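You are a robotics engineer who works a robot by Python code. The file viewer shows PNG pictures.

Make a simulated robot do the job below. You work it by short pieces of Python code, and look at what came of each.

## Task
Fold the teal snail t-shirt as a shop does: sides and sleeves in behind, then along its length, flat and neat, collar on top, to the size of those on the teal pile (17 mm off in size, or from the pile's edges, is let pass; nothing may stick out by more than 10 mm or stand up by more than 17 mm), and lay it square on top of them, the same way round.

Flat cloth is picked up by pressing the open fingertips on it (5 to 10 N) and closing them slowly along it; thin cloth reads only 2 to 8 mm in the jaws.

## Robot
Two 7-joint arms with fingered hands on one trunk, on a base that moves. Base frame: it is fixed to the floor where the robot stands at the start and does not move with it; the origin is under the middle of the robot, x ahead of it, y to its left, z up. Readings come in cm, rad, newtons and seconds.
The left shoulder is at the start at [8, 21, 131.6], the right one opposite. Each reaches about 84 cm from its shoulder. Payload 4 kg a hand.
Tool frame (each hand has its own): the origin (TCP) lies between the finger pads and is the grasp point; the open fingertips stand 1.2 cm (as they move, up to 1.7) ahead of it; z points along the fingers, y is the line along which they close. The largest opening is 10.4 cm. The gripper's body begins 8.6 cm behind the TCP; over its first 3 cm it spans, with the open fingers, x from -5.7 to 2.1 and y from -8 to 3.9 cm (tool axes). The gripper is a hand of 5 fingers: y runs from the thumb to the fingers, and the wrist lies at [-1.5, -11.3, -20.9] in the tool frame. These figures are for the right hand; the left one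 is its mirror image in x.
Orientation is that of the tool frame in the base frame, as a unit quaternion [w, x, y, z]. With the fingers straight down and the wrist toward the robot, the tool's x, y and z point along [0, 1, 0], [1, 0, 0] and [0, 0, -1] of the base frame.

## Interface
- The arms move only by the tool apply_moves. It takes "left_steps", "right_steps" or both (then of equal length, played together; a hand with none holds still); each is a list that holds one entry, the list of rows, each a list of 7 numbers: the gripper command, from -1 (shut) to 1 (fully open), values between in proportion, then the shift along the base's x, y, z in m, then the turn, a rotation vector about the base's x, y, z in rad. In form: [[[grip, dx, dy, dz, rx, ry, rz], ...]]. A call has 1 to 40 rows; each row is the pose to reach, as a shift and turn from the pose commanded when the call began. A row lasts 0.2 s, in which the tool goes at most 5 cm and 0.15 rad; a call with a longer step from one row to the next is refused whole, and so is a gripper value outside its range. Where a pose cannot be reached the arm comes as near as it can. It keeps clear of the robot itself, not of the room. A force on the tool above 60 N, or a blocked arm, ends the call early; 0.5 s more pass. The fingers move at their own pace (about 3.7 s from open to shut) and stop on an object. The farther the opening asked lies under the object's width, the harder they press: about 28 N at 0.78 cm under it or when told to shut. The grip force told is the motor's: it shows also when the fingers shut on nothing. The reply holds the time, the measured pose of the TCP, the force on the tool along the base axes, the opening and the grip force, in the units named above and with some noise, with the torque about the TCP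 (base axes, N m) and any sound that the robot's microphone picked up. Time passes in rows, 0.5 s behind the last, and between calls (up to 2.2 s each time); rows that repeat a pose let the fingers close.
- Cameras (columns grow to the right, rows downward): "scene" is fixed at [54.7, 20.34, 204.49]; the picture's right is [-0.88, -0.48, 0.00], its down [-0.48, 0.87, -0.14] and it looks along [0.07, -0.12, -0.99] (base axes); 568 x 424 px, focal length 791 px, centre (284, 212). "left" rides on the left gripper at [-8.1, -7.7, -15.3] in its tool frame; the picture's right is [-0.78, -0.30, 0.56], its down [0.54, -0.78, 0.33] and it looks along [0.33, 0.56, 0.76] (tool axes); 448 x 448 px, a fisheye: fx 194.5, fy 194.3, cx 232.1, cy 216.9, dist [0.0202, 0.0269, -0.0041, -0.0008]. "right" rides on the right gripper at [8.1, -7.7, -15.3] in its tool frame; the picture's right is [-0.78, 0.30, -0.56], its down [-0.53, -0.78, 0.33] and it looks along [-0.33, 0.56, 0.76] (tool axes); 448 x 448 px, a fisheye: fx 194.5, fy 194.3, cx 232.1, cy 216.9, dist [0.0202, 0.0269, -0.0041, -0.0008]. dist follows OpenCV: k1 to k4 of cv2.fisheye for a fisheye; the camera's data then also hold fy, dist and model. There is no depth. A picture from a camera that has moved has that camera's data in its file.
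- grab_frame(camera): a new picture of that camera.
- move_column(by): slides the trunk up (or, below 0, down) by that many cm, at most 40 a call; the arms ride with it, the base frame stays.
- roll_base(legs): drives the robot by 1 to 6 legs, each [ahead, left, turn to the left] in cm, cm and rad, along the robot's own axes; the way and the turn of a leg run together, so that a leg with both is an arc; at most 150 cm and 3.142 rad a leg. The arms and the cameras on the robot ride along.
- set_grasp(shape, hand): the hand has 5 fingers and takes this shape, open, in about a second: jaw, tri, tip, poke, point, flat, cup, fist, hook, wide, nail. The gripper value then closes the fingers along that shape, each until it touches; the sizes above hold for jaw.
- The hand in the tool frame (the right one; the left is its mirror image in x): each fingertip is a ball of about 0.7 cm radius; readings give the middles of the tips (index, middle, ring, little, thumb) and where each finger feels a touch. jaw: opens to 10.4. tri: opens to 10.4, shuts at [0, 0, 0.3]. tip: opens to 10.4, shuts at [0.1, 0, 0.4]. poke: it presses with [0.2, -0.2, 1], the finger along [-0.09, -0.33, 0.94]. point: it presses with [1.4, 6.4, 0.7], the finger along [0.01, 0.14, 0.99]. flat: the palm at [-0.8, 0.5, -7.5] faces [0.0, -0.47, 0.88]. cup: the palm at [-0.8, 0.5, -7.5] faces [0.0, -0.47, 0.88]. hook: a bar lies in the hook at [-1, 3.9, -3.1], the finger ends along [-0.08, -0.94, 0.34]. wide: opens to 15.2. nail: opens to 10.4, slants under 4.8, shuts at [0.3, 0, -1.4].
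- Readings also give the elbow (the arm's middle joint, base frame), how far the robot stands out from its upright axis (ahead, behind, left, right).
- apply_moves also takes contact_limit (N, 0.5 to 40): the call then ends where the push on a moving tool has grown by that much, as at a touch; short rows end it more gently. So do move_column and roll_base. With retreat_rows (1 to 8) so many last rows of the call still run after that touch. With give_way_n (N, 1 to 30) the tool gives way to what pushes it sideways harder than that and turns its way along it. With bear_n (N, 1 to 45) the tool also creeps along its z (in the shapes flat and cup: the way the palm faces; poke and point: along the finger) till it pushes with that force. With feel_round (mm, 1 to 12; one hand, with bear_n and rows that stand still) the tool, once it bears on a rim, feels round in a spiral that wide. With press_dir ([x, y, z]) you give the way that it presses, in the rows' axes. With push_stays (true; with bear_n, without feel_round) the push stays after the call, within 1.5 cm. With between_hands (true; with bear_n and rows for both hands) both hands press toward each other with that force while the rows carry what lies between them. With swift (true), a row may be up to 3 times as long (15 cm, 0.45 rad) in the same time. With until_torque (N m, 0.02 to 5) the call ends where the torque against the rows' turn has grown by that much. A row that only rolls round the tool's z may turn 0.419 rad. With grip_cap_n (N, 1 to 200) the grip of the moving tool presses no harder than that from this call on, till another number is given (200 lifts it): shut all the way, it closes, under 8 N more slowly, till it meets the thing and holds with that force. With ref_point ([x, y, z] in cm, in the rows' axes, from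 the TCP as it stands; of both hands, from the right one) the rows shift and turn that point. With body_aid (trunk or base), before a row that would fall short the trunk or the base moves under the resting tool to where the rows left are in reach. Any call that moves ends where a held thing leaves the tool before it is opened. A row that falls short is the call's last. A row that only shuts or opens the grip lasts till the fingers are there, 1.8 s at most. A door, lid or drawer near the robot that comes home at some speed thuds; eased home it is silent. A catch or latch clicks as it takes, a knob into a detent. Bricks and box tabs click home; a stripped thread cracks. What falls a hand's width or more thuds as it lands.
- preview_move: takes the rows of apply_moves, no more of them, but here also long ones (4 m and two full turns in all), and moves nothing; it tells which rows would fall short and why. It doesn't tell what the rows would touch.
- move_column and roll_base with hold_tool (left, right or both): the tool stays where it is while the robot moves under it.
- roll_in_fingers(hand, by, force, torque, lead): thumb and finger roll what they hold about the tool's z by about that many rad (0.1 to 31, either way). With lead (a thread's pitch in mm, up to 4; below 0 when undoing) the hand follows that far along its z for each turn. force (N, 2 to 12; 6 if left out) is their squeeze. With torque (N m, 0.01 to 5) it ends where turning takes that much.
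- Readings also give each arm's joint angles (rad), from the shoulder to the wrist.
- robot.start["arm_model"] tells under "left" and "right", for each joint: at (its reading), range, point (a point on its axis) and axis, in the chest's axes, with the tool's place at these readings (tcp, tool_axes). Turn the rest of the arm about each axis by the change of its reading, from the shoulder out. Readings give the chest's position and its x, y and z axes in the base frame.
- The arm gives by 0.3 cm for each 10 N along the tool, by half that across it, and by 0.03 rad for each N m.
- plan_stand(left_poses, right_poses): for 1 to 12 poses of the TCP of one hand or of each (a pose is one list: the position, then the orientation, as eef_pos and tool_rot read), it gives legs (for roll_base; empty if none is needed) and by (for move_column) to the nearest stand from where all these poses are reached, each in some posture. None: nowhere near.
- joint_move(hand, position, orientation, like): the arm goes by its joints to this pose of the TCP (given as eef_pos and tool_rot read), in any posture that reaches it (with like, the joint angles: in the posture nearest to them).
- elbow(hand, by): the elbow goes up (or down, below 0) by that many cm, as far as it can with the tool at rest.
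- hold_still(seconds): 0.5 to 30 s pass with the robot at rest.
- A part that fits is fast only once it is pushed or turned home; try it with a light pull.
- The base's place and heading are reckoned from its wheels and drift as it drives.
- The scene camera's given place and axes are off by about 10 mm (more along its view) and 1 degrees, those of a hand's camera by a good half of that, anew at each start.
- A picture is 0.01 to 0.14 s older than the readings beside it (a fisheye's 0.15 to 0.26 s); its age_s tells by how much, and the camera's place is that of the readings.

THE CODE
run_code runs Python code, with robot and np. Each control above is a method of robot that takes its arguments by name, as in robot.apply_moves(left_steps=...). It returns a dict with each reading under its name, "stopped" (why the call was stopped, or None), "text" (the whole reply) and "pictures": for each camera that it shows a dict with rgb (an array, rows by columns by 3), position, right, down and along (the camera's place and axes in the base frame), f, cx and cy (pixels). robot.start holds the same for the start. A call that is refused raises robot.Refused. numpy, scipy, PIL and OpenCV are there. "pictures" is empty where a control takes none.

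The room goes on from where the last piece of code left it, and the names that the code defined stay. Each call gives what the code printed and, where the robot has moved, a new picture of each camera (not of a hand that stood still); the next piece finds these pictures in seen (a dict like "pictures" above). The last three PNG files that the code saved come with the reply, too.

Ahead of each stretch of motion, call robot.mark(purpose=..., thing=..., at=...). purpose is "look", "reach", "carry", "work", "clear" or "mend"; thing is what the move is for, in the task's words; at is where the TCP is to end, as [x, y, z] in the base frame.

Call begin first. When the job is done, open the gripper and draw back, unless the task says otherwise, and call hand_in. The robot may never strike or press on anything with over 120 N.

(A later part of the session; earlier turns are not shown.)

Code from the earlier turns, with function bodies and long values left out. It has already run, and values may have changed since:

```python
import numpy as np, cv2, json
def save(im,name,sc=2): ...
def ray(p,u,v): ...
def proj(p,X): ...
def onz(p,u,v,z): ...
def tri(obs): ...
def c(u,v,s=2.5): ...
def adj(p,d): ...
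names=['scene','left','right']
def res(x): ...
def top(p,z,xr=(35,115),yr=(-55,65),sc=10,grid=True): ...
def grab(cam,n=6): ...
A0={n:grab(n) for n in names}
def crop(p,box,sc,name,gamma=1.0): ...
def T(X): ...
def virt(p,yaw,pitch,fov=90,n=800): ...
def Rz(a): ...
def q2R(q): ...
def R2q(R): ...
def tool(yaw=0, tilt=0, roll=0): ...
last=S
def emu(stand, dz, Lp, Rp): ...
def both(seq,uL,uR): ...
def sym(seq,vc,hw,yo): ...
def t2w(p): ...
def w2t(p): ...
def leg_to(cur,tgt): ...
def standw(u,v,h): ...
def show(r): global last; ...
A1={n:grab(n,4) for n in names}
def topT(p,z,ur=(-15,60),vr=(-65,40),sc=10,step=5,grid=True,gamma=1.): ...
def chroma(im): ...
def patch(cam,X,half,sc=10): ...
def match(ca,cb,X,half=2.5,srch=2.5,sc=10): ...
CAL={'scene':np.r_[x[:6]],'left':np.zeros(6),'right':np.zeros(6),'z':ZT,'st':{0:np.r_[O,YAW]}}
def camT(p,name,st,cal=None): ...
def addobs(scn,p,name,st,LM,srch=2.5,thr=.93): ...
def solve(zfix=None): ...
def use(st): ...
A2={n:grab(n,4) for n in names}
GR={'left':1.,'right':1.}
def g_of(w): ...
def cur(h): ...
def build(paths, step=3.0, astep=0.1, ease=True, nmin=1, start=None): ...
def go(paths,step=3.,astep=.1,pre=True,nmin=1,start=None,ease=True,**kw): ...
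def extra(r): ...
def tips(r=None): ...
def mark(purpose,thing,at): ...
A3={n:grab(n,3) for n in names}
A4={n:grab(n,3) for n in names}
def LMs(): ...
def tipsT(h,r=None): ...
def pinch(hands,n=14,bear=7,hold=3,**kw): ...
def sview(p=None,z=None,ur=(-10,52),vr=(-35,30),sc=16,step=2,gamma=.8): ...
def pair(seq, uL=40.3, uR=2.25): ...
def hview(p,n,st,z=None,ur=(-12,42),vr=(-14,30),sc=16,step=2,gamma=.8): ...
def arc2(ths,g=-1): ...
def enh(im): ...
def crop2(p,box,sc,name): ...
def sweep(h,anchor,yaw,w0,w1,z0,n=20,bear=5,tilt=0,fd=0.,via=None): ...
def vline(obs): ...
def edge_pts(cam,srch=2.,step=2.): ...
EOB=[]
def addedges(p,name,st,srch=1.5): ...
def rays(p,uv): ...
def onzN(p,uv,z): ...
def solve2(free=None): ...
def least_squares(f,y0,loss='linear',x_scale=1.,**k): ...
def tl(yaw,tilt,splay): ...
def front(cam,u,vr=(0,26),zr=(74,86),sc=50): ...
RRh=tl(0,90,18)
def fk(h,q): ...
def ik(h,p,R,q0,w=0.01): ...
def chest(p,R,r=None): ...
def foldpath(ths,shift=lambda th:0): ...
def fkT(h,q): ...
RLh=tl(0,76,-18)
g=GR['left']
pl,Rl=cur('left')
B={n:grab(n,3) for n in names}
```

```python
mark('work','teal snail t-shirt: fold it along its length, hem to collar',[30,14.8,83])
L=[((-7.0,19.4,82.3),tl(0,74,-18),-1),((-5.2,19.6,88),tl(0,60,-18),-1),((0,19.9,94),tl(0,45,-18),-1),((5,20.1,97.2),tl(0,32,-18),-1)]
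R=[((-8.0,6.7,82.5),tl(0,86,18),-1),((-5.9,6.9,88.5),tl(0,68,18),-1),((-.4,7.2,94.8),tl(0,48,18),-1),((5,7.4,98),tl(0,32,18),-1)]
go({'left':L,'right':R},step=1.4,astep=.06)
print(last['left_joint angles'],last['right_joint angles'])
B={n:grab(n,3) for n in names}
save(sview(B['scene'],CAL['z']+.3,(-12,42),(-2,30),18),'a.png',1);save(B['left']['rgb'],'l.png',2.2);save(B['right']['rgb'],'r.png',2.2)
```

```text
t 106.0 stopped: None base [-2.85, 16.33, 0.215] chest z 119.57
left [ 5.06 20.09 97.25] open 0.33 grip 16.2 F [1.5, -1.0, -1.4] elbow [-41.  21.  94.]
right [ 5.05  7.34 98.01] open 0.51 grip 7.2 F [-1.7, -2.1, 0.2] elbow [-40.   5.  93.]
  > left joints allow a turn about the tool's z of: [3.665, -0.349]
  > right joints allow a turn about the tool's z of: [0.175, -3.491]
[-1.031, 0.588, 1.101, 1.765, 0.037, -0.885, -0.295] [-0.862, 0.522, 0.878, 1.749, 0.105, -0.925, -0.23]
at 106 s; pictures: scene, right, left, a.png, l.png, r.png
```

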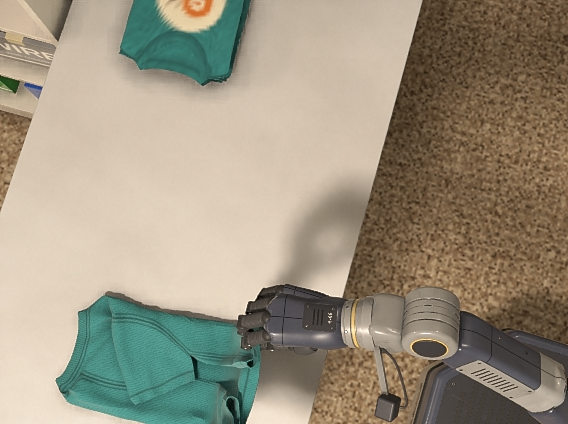

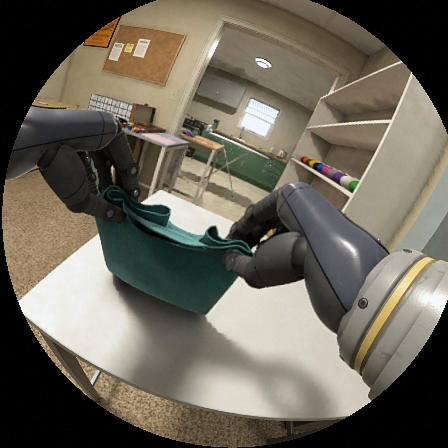

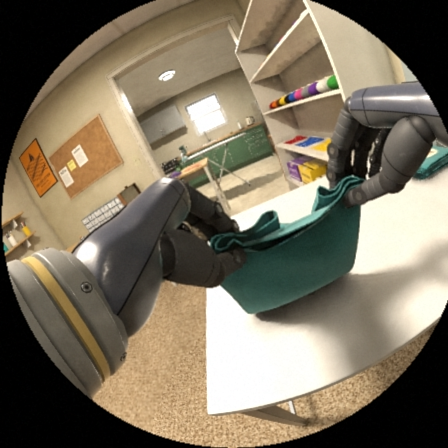

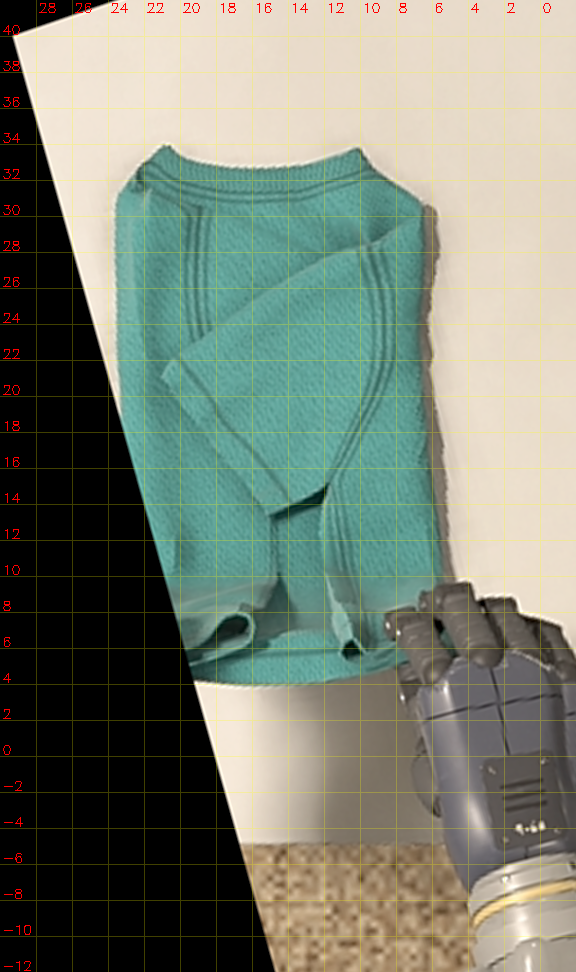

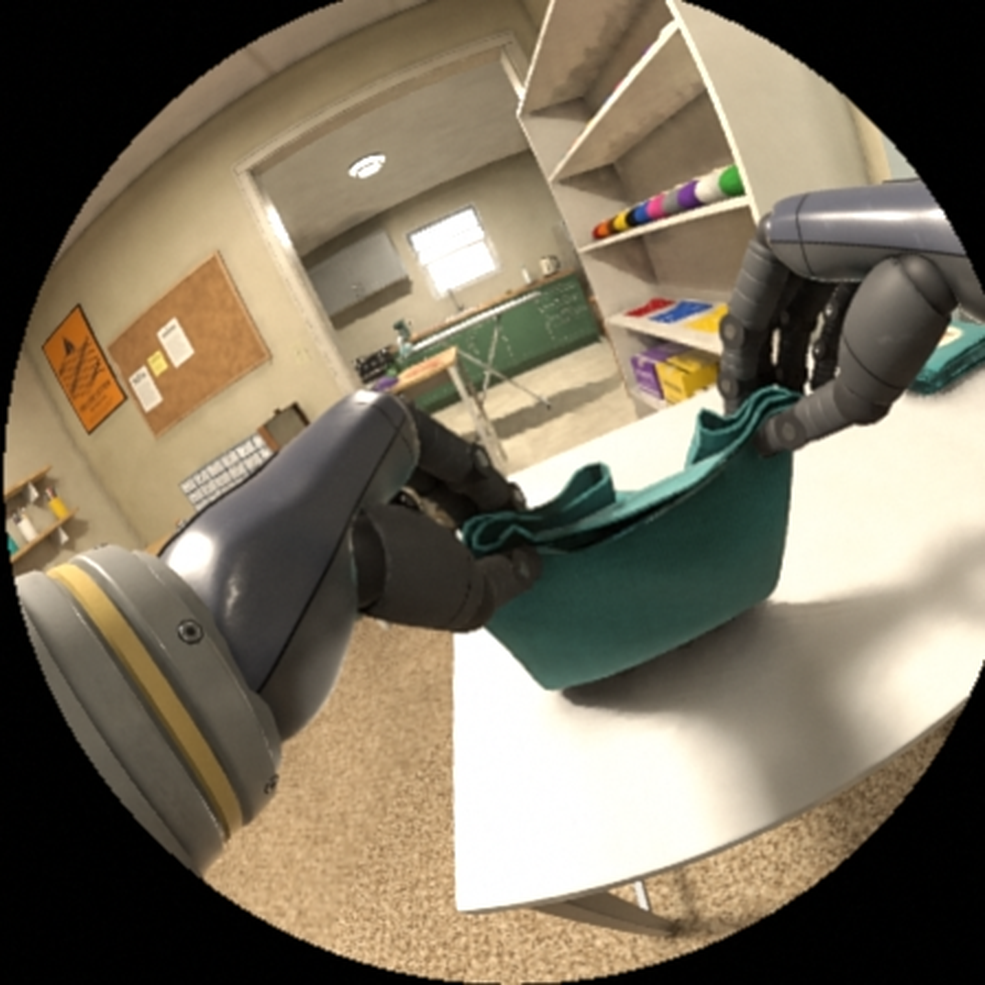

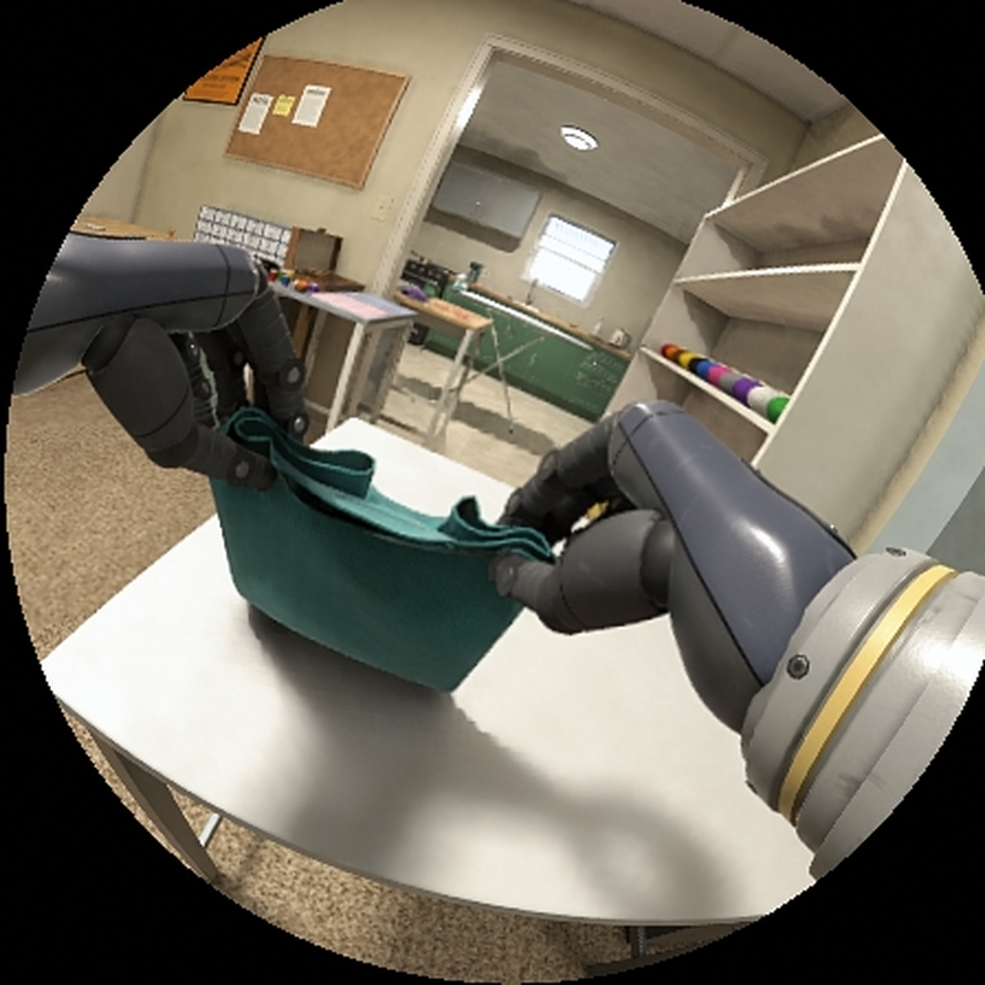

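```python
go({'left':[((12,20.4,97.0),tl(0,12,-18),-1)],'right':[((12,7.8,97.9),tl(0,12,18),-1)]},step=1.4,astep=.06)
lg=leg_to(np.array(last['robot x, y, heading']),standw(-32,12,0));print(lg)
r_=robot.roll_base(legs=[lg],hold_tool='both');show(r_);extra(r_)
print(last['left_joint angles'],last['right_joint angles'])
B={n:grab(n,3) for n in names}
CAL['st'][4]=CAL['st'][3].copy()
for sr in(2.5,1.2):
    EOB[:]=[e for e in EOB if e[2]!=4];print([addedges(B[n],n,4,sr) for n in('left','right')]);solve2([4])
print([[sum(q[0]==k for q in e[3]) for k in range(4)] for e in EOB if e[2]==4])
use(4);show(last)
save(np.hstack([sview(B['scene'],CAL['z']+.3,(-12,42),(-8,36),12),hview(B['left'],'left',4,80.15,(-12,42),(-8,36),12),hview(B['right'],'right',4,80.15,(-12,42),(-8,36),12)]),'a.png',1)
```

```text
t 108.9 stopped: None base [-2.85, 16.33, 0.215] chest z 119.56
left [11.96 20.42 96.99] open 0.33 grip 16.1 F [1.1, 0.8, -1.8] elbow [-30.  22. 100.]
right [11.95  7.83 97.93] open 0.51 grip 7.4 F [-0.7, -1.3, 1.0] elbow [-29.   8. 101.]
  > left joints allow a turn about the tool's z of: [1.745, 0.0]
  > right joints allow a turn about the tool's z of: [1.745, -1.571]
[23.859497808014744, -2.866668945224676, 0.029483845023782762]
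t 114.4 stopped: None base [20.79, 18.96, 0.244] chest z 119.56
left [11.51 20.31 97.05] open 0.33 grip 15.9 F [5.1, -1.6, -0.9] elbow [-22.  26.  90.]
right [11.51  7.81 97.87] open 0.51 grip 6.7 F [-0.2, -0.6, 0.3] elbow [-23.   1.  91.]
[-1.073, 0.274, 0.918, 2.262, -0.03, -1.539, 0.136] [-1.239, 0.375, 0.934, 2.224, -0.197, -1.522, 0.18]
[29, 41]
edges med px [0.72, 0.24] pts []
table [-5.0230e+00  5.0788e+01 -5.9944e+01  3.2078e+01 -1.0000e-03] {4: array([54.452, 14.933,  0.235])}
[40, 45]
edges med px [0.65, 0.37] pts []
table [-5.0230e+00  5.0788e+01 -5.9944e+01  3.2078e+01 -1.0000e-03] {4: array([54.475, 14.936,  0.233])}
[[6, 22, 0, 12], [12, 16, 0, 17]]
t 114.4 stopped: None base [20.79, 18.96, 0.244] chest z 119.56
left [11.82 20.46 97.05] open 0.33 grip 15.9 F [5.1, -1.6, -0.9] elbow [-22.  26.  90.]
right [11.95  7.96 97.87] open 0.51 grip 6.7 F [-0.2, -0.6, 0.3] elbow [-22.   1.  91.]
at 114 s; pictures: scene, right, left, a.png
```

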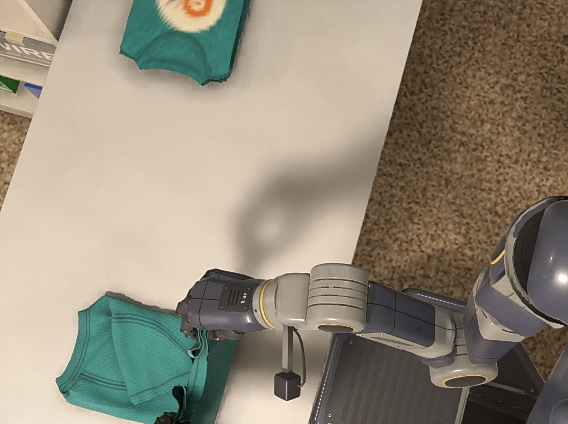

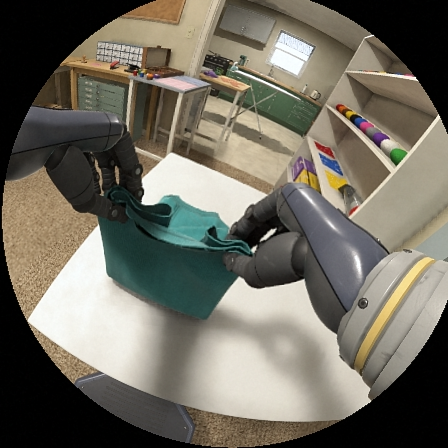

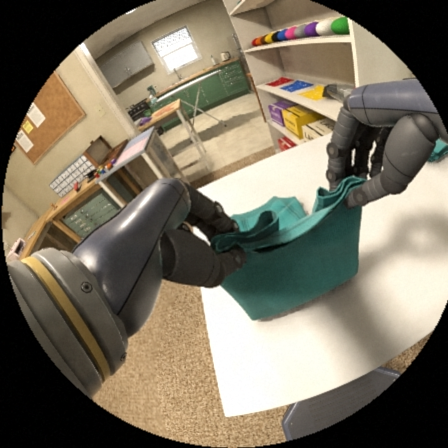

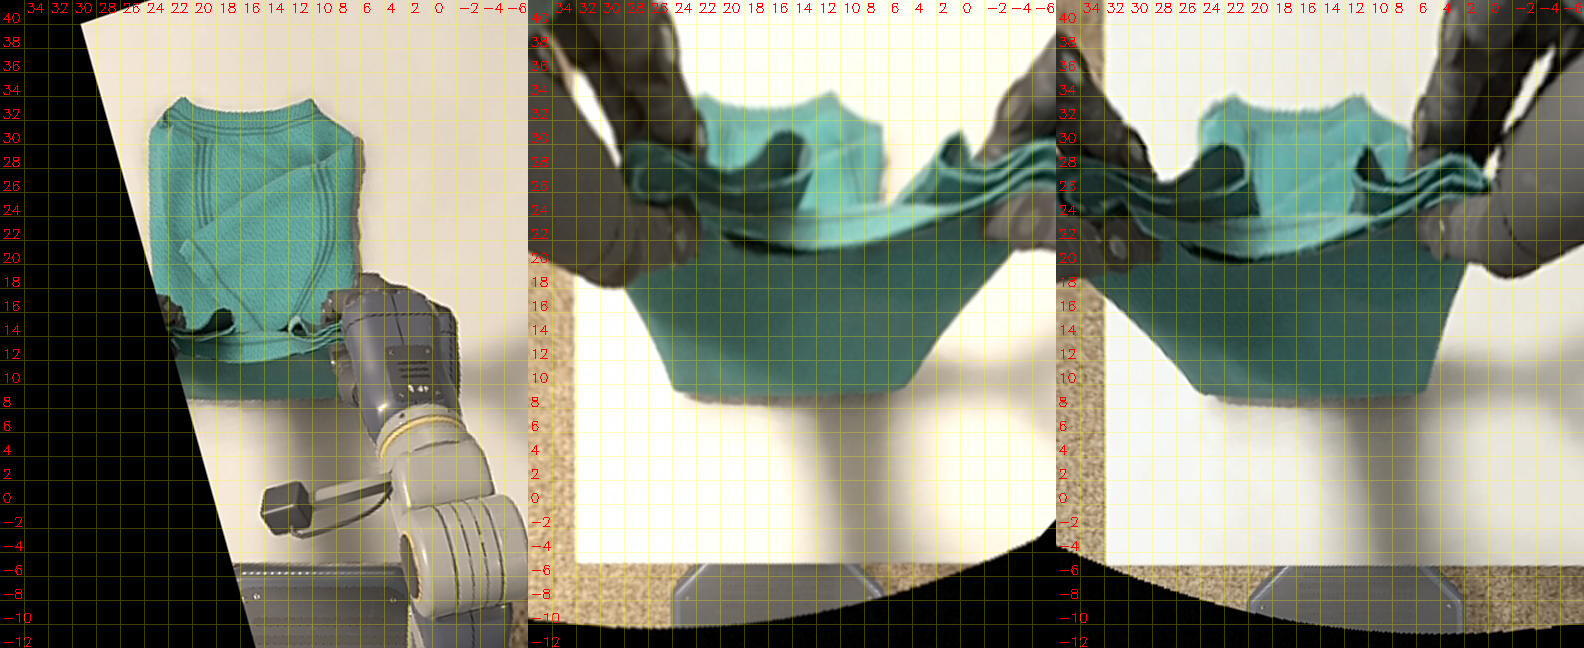

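```python
L=[((18.5,20.6,94.0),tl(0,-5,-18),-1),((24.3,20.8,88.8),tl(0,-20,-18),-1),((27.6,20.9,84.3),tl(0,-30,-18),-1)]
R=[((19.0,8.2,94.7),tl(0,-5,18),-1),((25.1,8.4,89.2),tl(0,-20,18),-1),((28.6,8.5,84.3),tl(0,-30,18),-1)]
go({'left':L,'right':R},step=1.4,astep=.06)
print(last['left_joint angles'],last['right_joint angles'])
B={n:grab(n,3) for n in names}
save(np.hstack([sview(B['scene'],81.3,(2,40),(0,30),17),hview(B['left'],'left',4,81.3,(2,40),(0,30),17),hview(B['right'],'right',4,81.3,(2,40),(0,30),17)]),'a.png',1)
save(B['left']['rgb'],'l.png',2.2);save(B['right']['rgb'],'r.png',2.2)
```

```text
t 119.3 stopped: None base [20.78, 18.96, 0.244] chest z 119.51
left [27.63 20.85 84.19] open 0.33 grip 16.0 F [1.2, -2.9, -0.4] elbow [ -2.  22. 102.]
right [28.59  8.48 84.29] open 0.51 grip 7.8 F [-1.7, -0.3, 1.5] elbow [ -2.   4. 104.]
  > left joints allow a turn about the tool's z of: [1.047, -1.047]
  > right joints allow a turn about the tool's z of: [0.698, -1.047]
[-0.391, 1.005, 0.775, 0.853, -0.363, -1.566, 0.009] [-0.461, 1.068, 0.831, 0.754, -0.443, -1.492, 0.112]
at 119 s; pictures: scene, right, left, a.png, l.png, r.png
```

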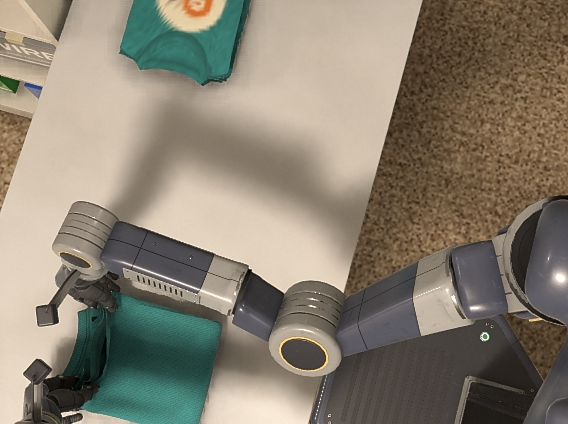

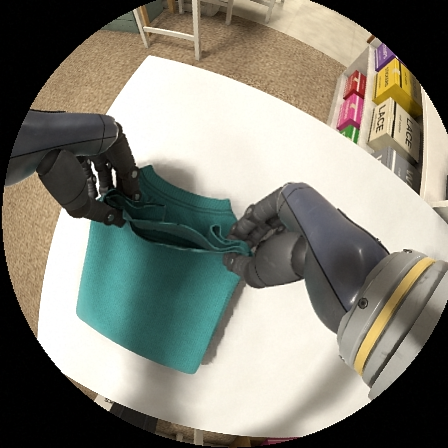

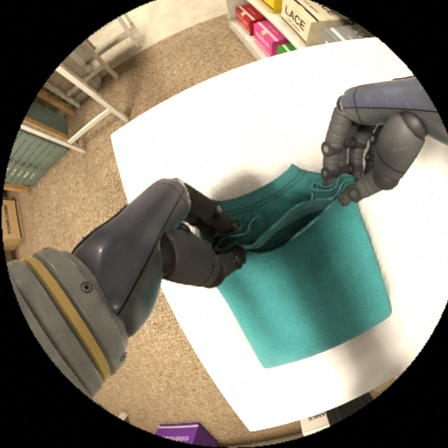

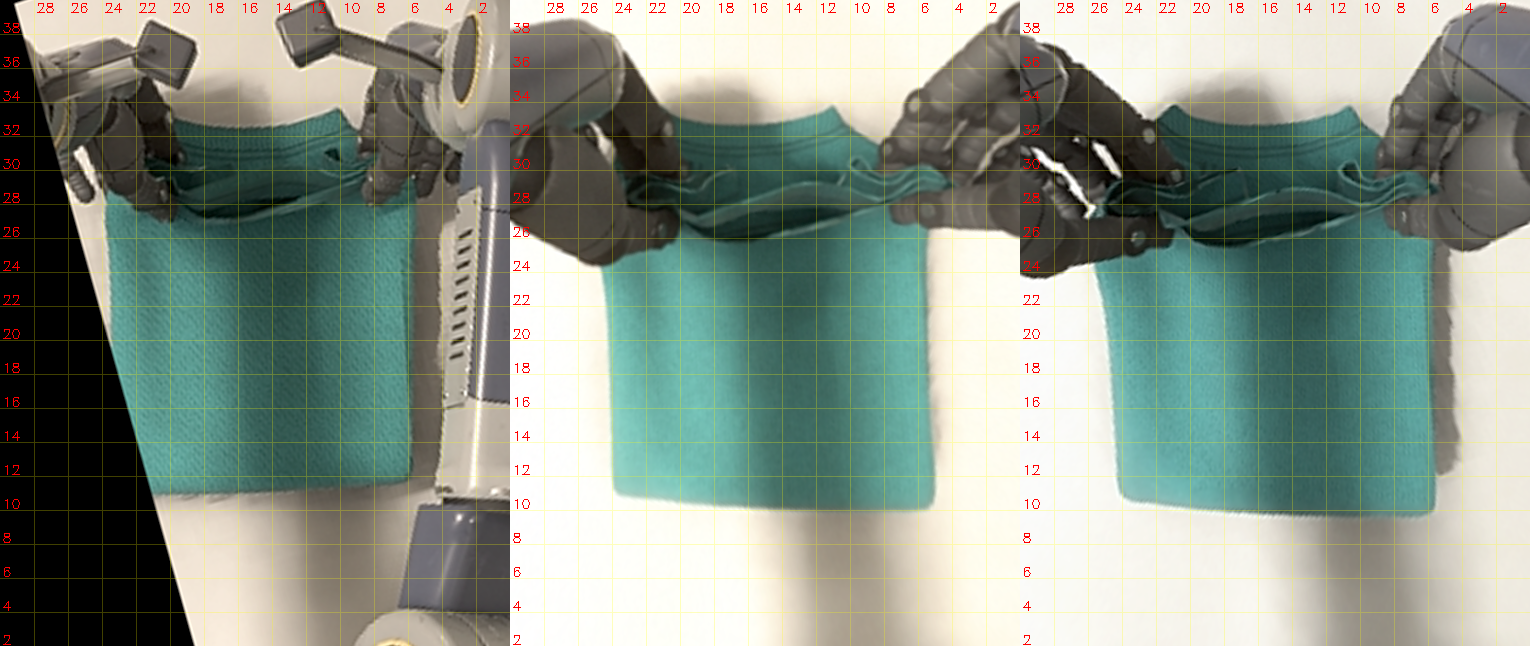

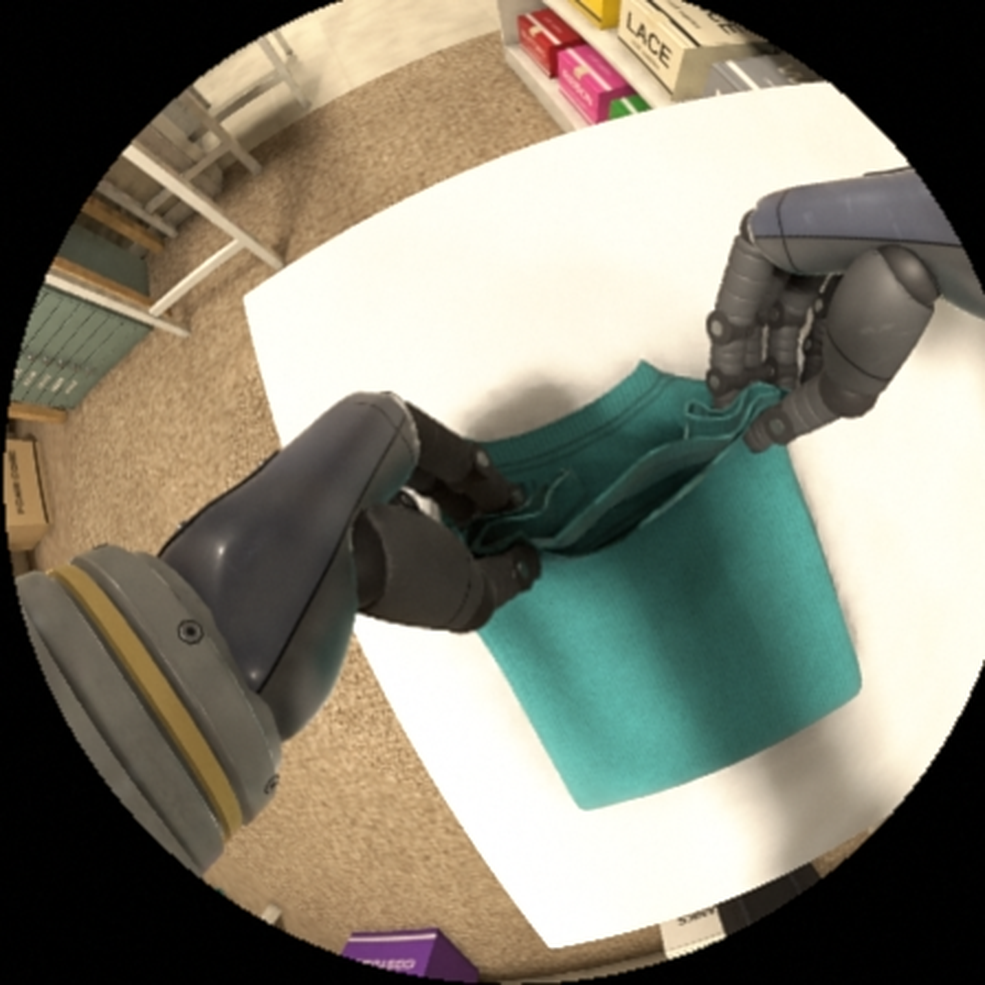

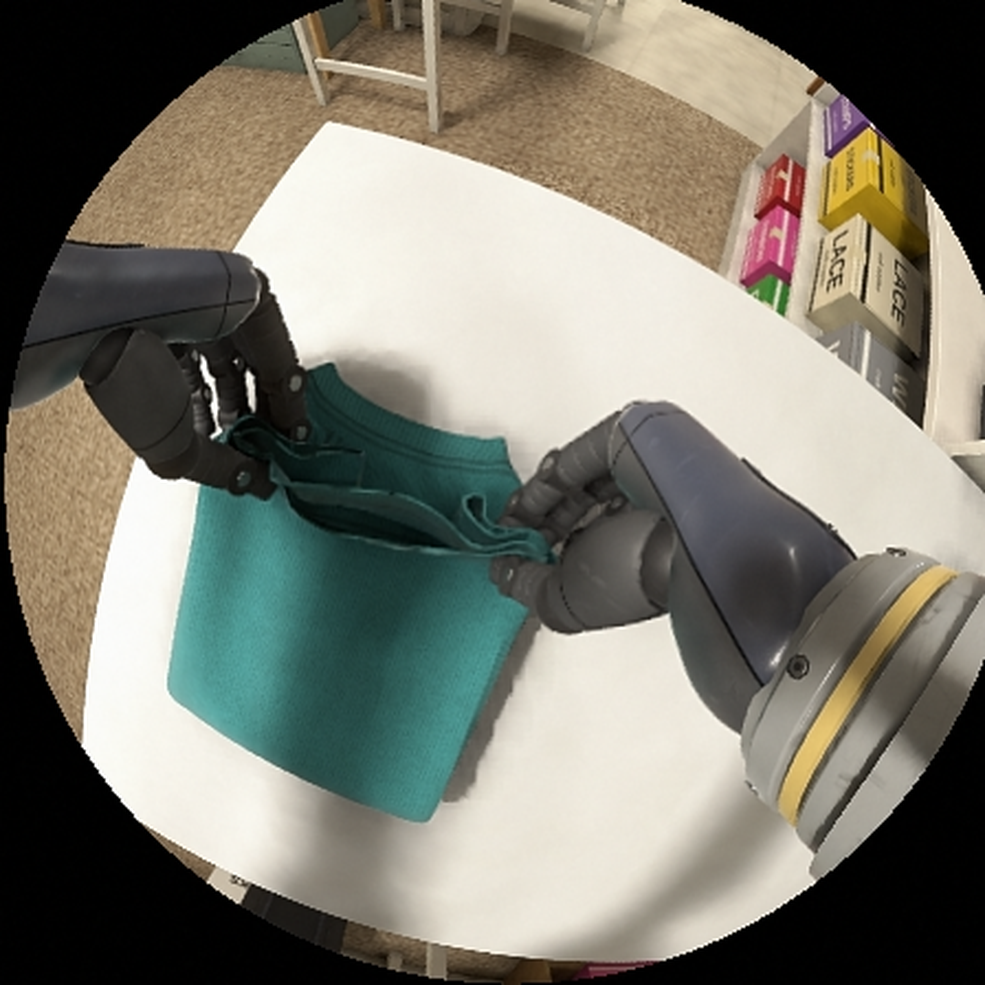

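```python
go({'left':[((28.5,20.8,83.8),tl(0,-33,-18),-1)],'right':[((28.9,8.5,83.8),tl(0,-33,18),-1)]},step=.5,astep=.04)
mark('clear','teal snail t-shirt, hem',[30,14.7,95])
L=[((28.8,20.8,83.9),tl(0,-31,-18),g_of(1.6)),((30.5,20.8,84.0),tl(0,-22,-18),g_of(2.2)),((33.0,20.8,83.8),tl(0,-10,-18),g_of(2.2))]
R=[((29.2,8.5,83.9),tl(0,-31,18),g_of(1.6)),((30.7,8.5,84.0),tl(0,-22,18),g_of(2.2)),((33.0,8.5,83.8),tl(0,-10,18),g_of(2.2))]
go({'left':L,'right':R},step=.6,astep=.04,nmin=14,ease=False)
go({'left':[((33.5,21.5,87),tl(0,-5,-16),g_of(2.5)),((26,29,97),tl(0,5,-5),g_of(4))],'right':[((33.5,7.8,87),tl(0,-5,16),g_of(2.5)),((24,0,97),tl(0,10,5),g_of(4))]},step=2.2)
B={n:grab(n,4) for n in names}
save(np.hstack([sview(B['scene'],81.3,(2,40),(0,30),17),hview(B['left'],'left',4,81.3,(2,40),(0,30),17),hview(B['right'],'right',4,81.3,(2,40),(0,30),17)]),'a.png',1)
save(B['left']['rgb'],'l.png',2.2);save(B['right']['rgb'],'r.png',2.2)
```

```text
t 121.1 stopped: None base [20.78, 18.96, 0.244] chest z 119.51
left [28.43 20.87 83.81] open 0.33 grip 16.0 F [0.6, -1.9, -0.8] elbow [ -0.  23. 104.]
right [28.86  8.56 83.85] open 0.51 grip 8.0 F [-2.1, 0.1, 1.5] elbow [ -0.   3. 105.]
  > left joints allow a turn about the tool's z of: [0.873, -0.698]
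  > right joints allow a turn about the tool's z of: [0.698, -0.873]
t 124.4 stopped: None base [20.78, 18.96, 0.244] chest z 119.6
left [33.02 20.8  83.88] open 2.28 grip 0.1 F [0.4, -1.5, -1.8] elbow [ -4.  22. 100.]
right [32.95  8.45 83.81] open 2.13 grip 0.0 F [-2.6, -0.2, 1.5] elbow [ -5.   5. 101.]
  > left joints allow a turn about the tool's z of: [1.047, -1.222]
  > right joints allow a turn about the tool's z of: [1.047, -1.047]
t 127.3 stopped: None base [20.78, 18.96, 0.244] chest z 119.6
left [26.06 28.97 96.94] open 3.99 grip 0.0 F [0.9, -3.1, 0.1] elbow [-8. 22. 97.]
right [2.407e+01 4.000e-02 9.699e+01] open 3.9 grip 0.1 F [-0.6, -0.7, 0.3] elbow [-12.   5.  96.]
  > left joints allow a turn about the tool's z of: [2.618, -2.618]
  > right joints allow a turn about the tool's z of: [3.142, -3.491]
at 127 s; pictures: scene, right, left, a.png, l.png, r.png
```

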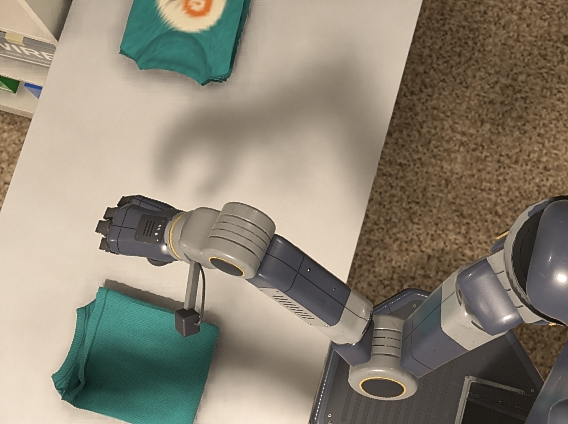

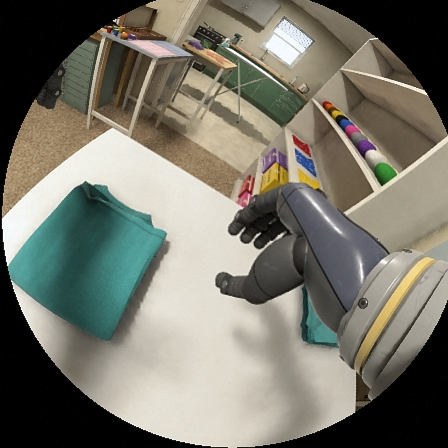

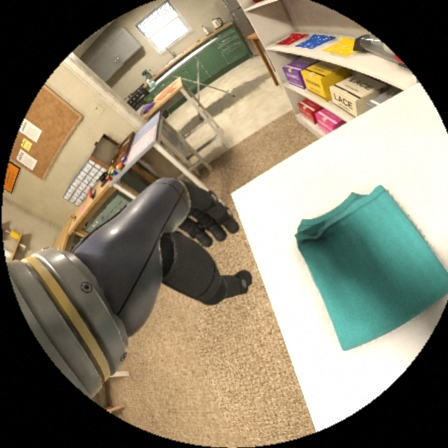

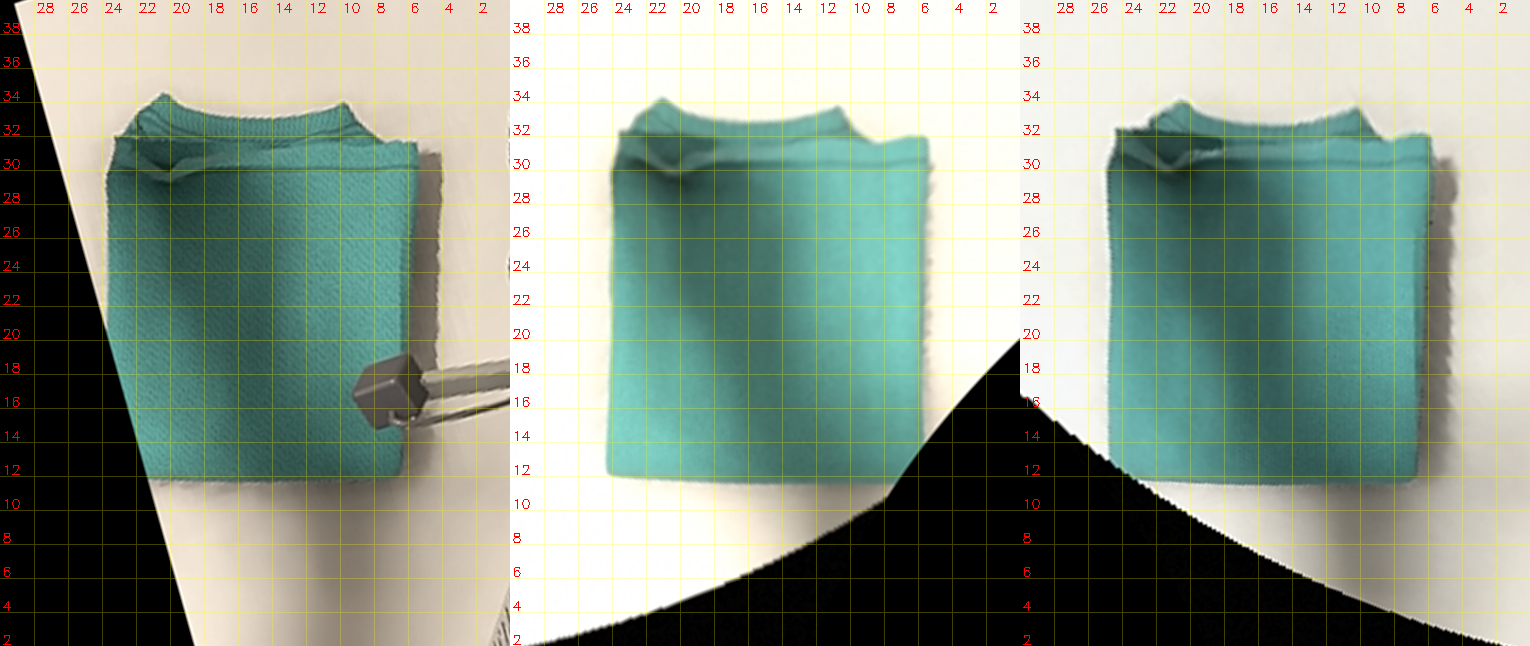

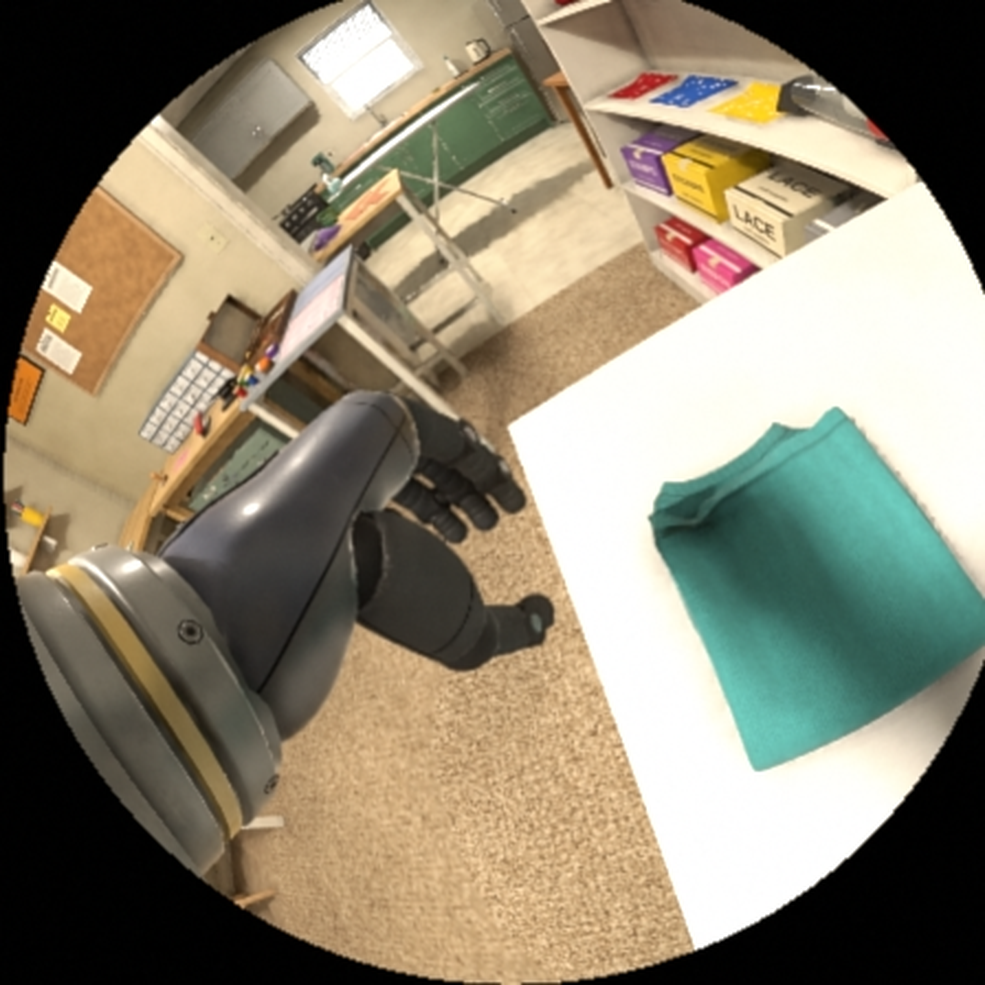

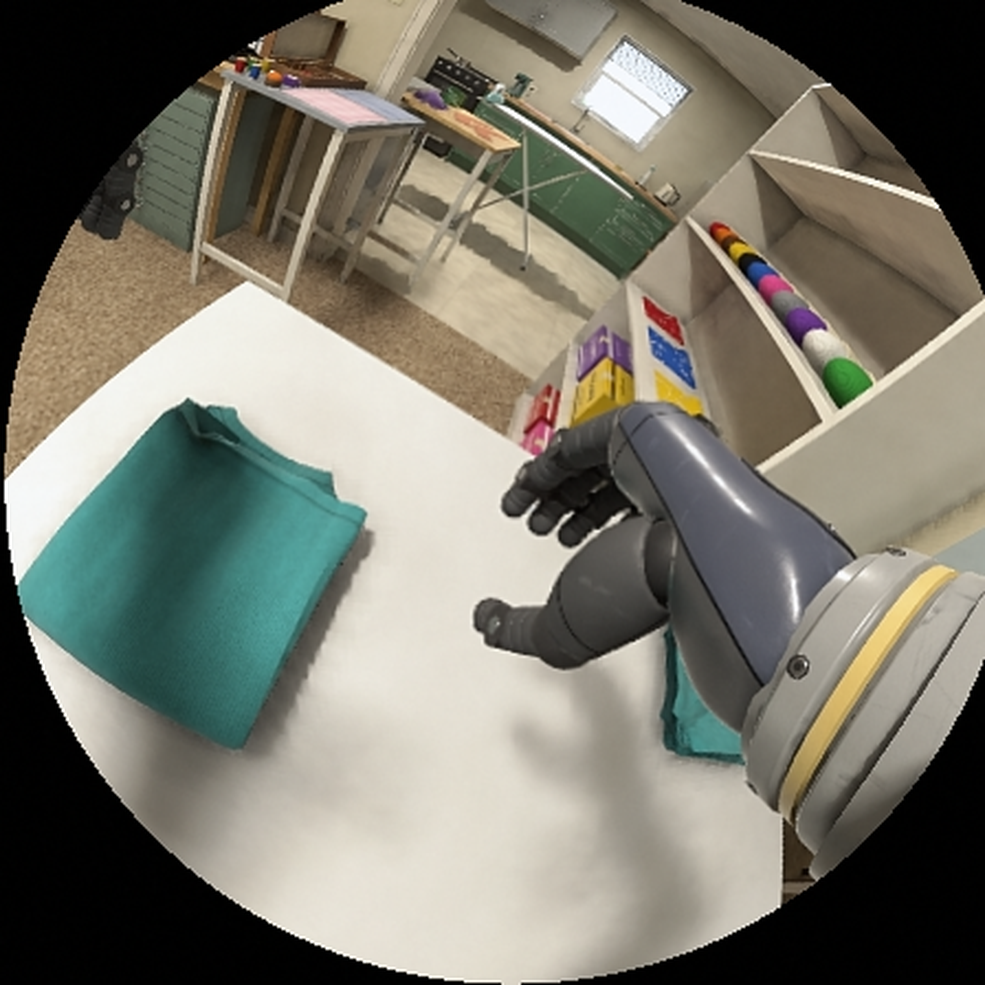

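```python
B={n:grab(n,6) for n in names}
show(last);print(last['left_joint angles'],last['right_joint angles'])
crop2(B['scene'],(40,275,230,424),7,'a.png');crop2(B['left'],(285,175,448,360),6,'b.png');crop2(B['right'],(0,170,180,350),6,'c.png')
```

```text
t 127.3 stopped: None base [20.78, 18.96, 0.244] chest z 119.6
left [26.06 28.97 96.94] open 3.99 grip 0.0 F [0.9, -3.1, 0.1] elbow [-8. 22. 97.]
right [2.407e+01 4.000e-02 9.699e+01] open 3.9 grip 0.1 F [-0.6, -0.7, 0.3] elbow [-12.   5.  96.]
[-0.532, 0.778, 0.716, 1.686, -0.257, -1.56, -0.291] [-0.778, 0.689, 0.799, 1.824, -0.333, -1.463, -0.194]
at 127 s; pictures: a.png, b.png, c.png
```

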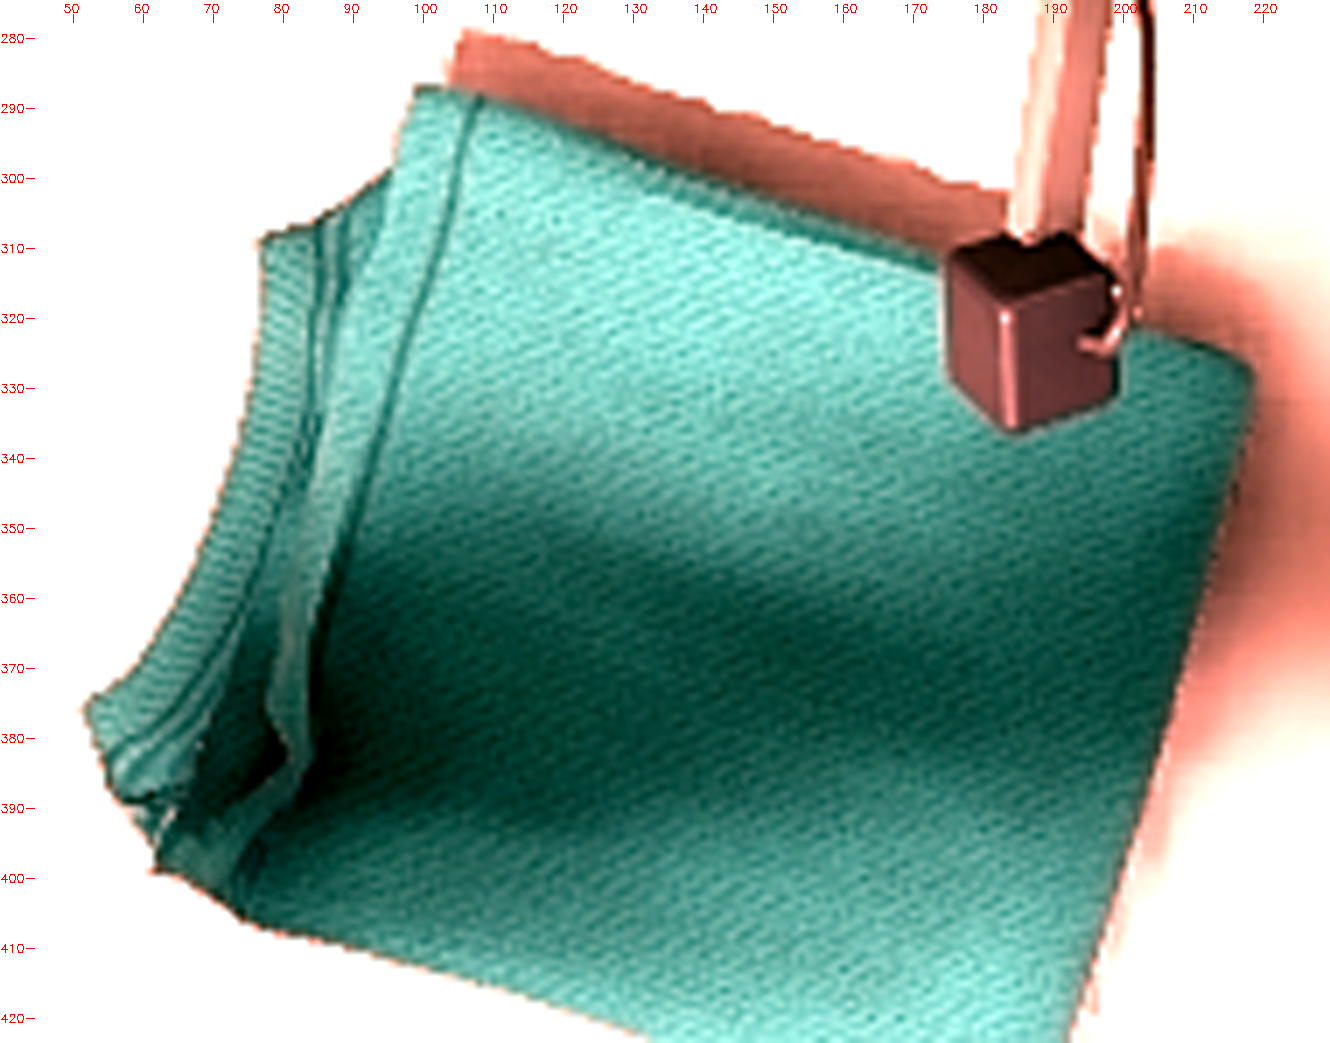

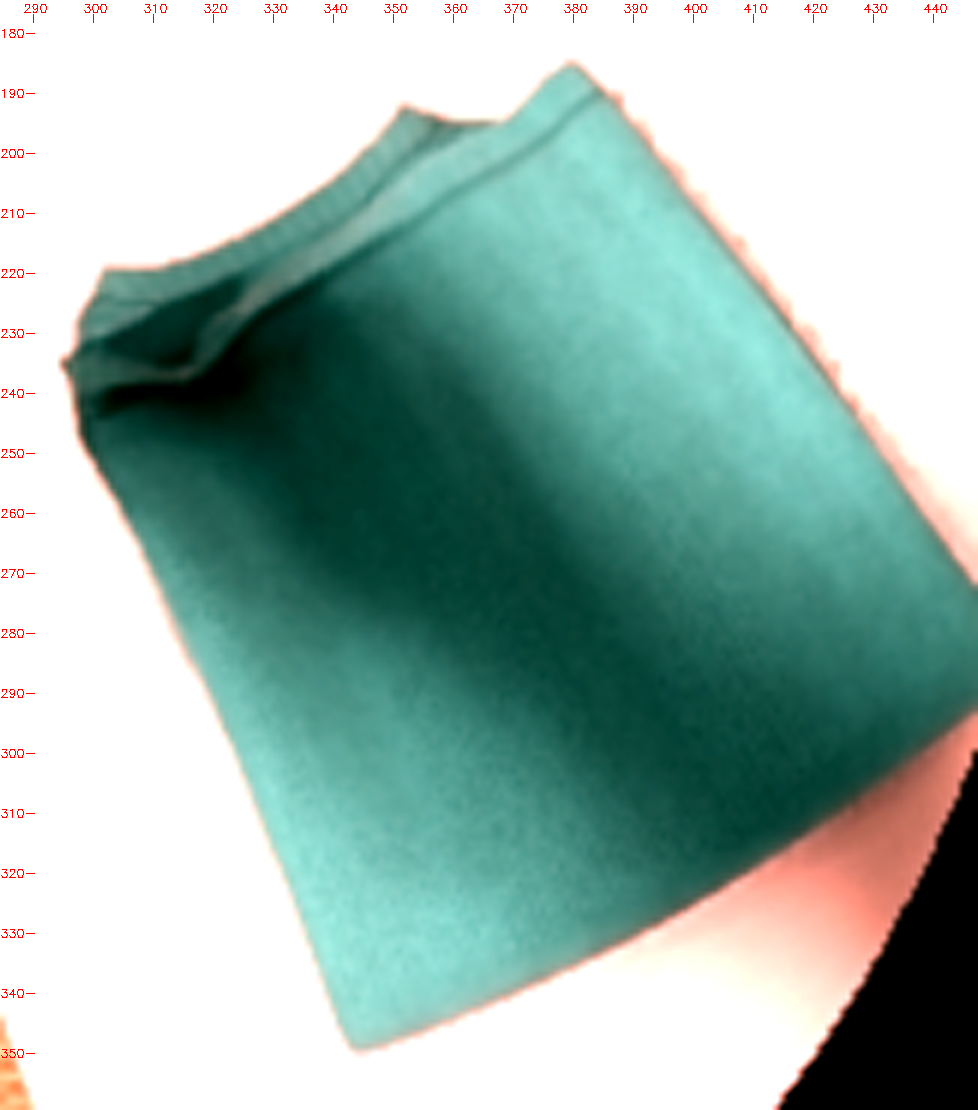

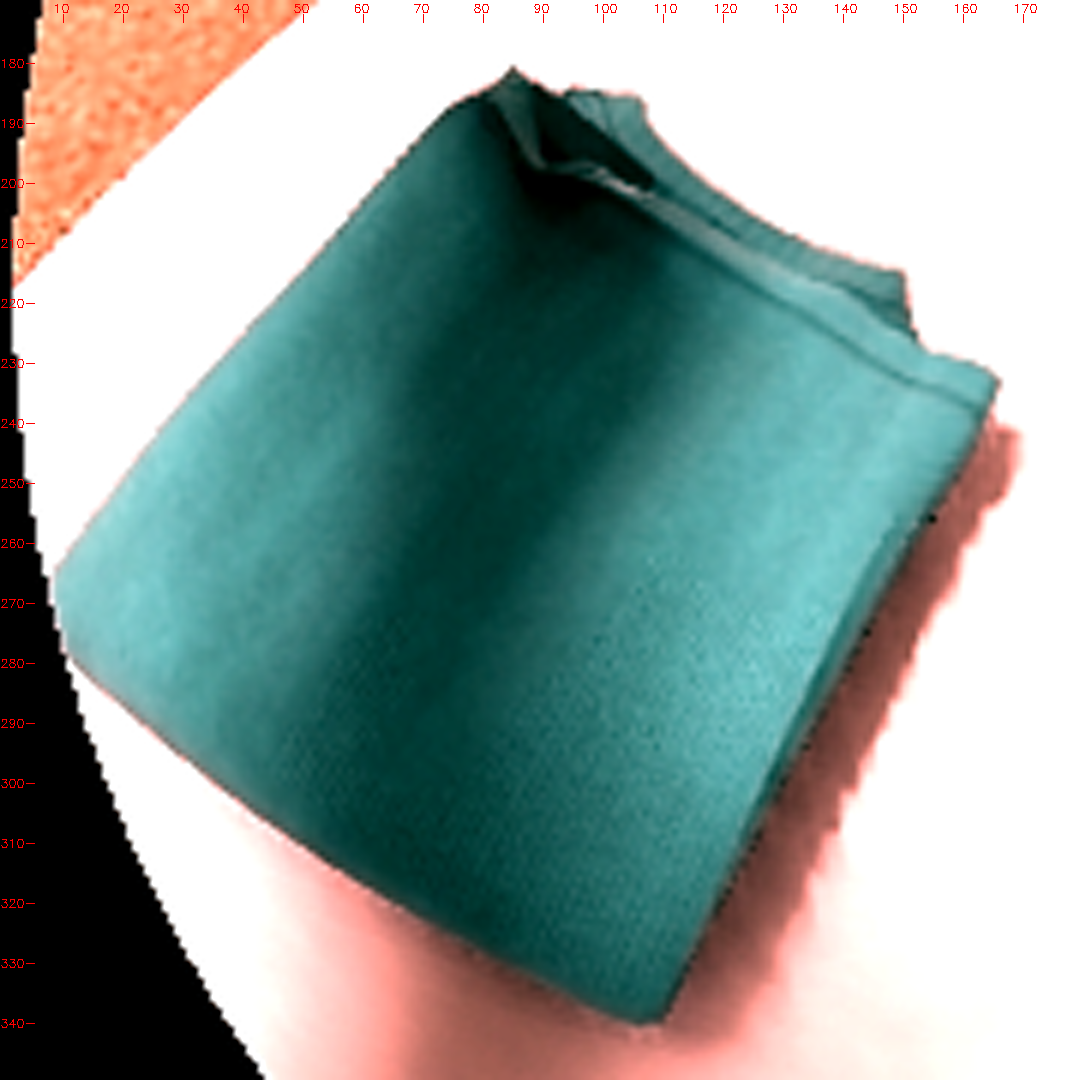

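```python
cs=camT(B['scene'],'scene',0);cl=camT(B['left'],'left',4);cr=camT(B['right'],'right',4)
for nm,o in {'neckL':[(cs,51.5,375.5),(cl,302,219),(cr,106,185.5)],'neckR':[(cs,76.5,309),(cl,351.7,192),(cr,150,214.5)],'hemR':[(cs,99,287),(cl,380,184.7),(cr,166,233)],
 'hemL':[(cs,61.3,399),(cl,294.5,235),(cr,85,180.7)],'kink':[(cs,81,382),(cl,316,235),(cr,90.5,196.5)],'foldR':[(cs,217.5,327.5),(cr,108,339.5)],'foldL':[(cl,343.5,349.5),(cr,8.5,273)]}.items():
    X,e=tri(o);print(nm,np.round(X,1),e)
# the pile, with the present calibration
views=[(A0,0,'right'),(A1,1,'right'),(A2,2,'right'),(A3,2,'right'),(A3,2,'left')]
ims=[topT(camT(A[n],n,st),83.5,(17,47),(-56,-24),15,step=2) for A,st,n in views]+[topT(cs,83.5,(17,47),(-56,-24),15,step=2)]
save(np.vstack([np.hstack(ims[:3]),np.hstack(ims[3:])]),'a.png',1)
crop(A4['right'],(95,0,225,80),10,'b.png',.7);crop(A4['left'],(170,40,295,145),10,'c.png',.7)
```

```text
neckL [34.8 20.8 80.3] [array([-0.7,  2.1]), array([ 1. , -0.4]), array([0.6, 0.3])]
neckR [34.3 10.1 80.2] [array([-1.2,  1.9]), array([ 0.6, -0.4]), array([0.7, 1. ])]
hemR [31.5  5.8 81.9] [array([-1. ,  1.1]), array([0.4, 0.1]), array([0.7, 0.7])]
hemL [31.5 23.3 82.9] [array([-0.2,  2.1]), array([ 1. , -0.6]), array([0.6, 0.2])]
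kink [29.4 20.2 83. ] [array([-0.7,  2.6]), array([ 1.4, -0.3]), array([1.1, 0.2])]
foldR [12.   6.8 83. ] [array([-0.2,  1. ]), array([1.2, 0.5])]
foldL [12.2 24.2 80.9] [array([-0. , -0.3]), array([-0.3,  0.2])]
at 127 s; pictures: a.png, b.png, c.png
```

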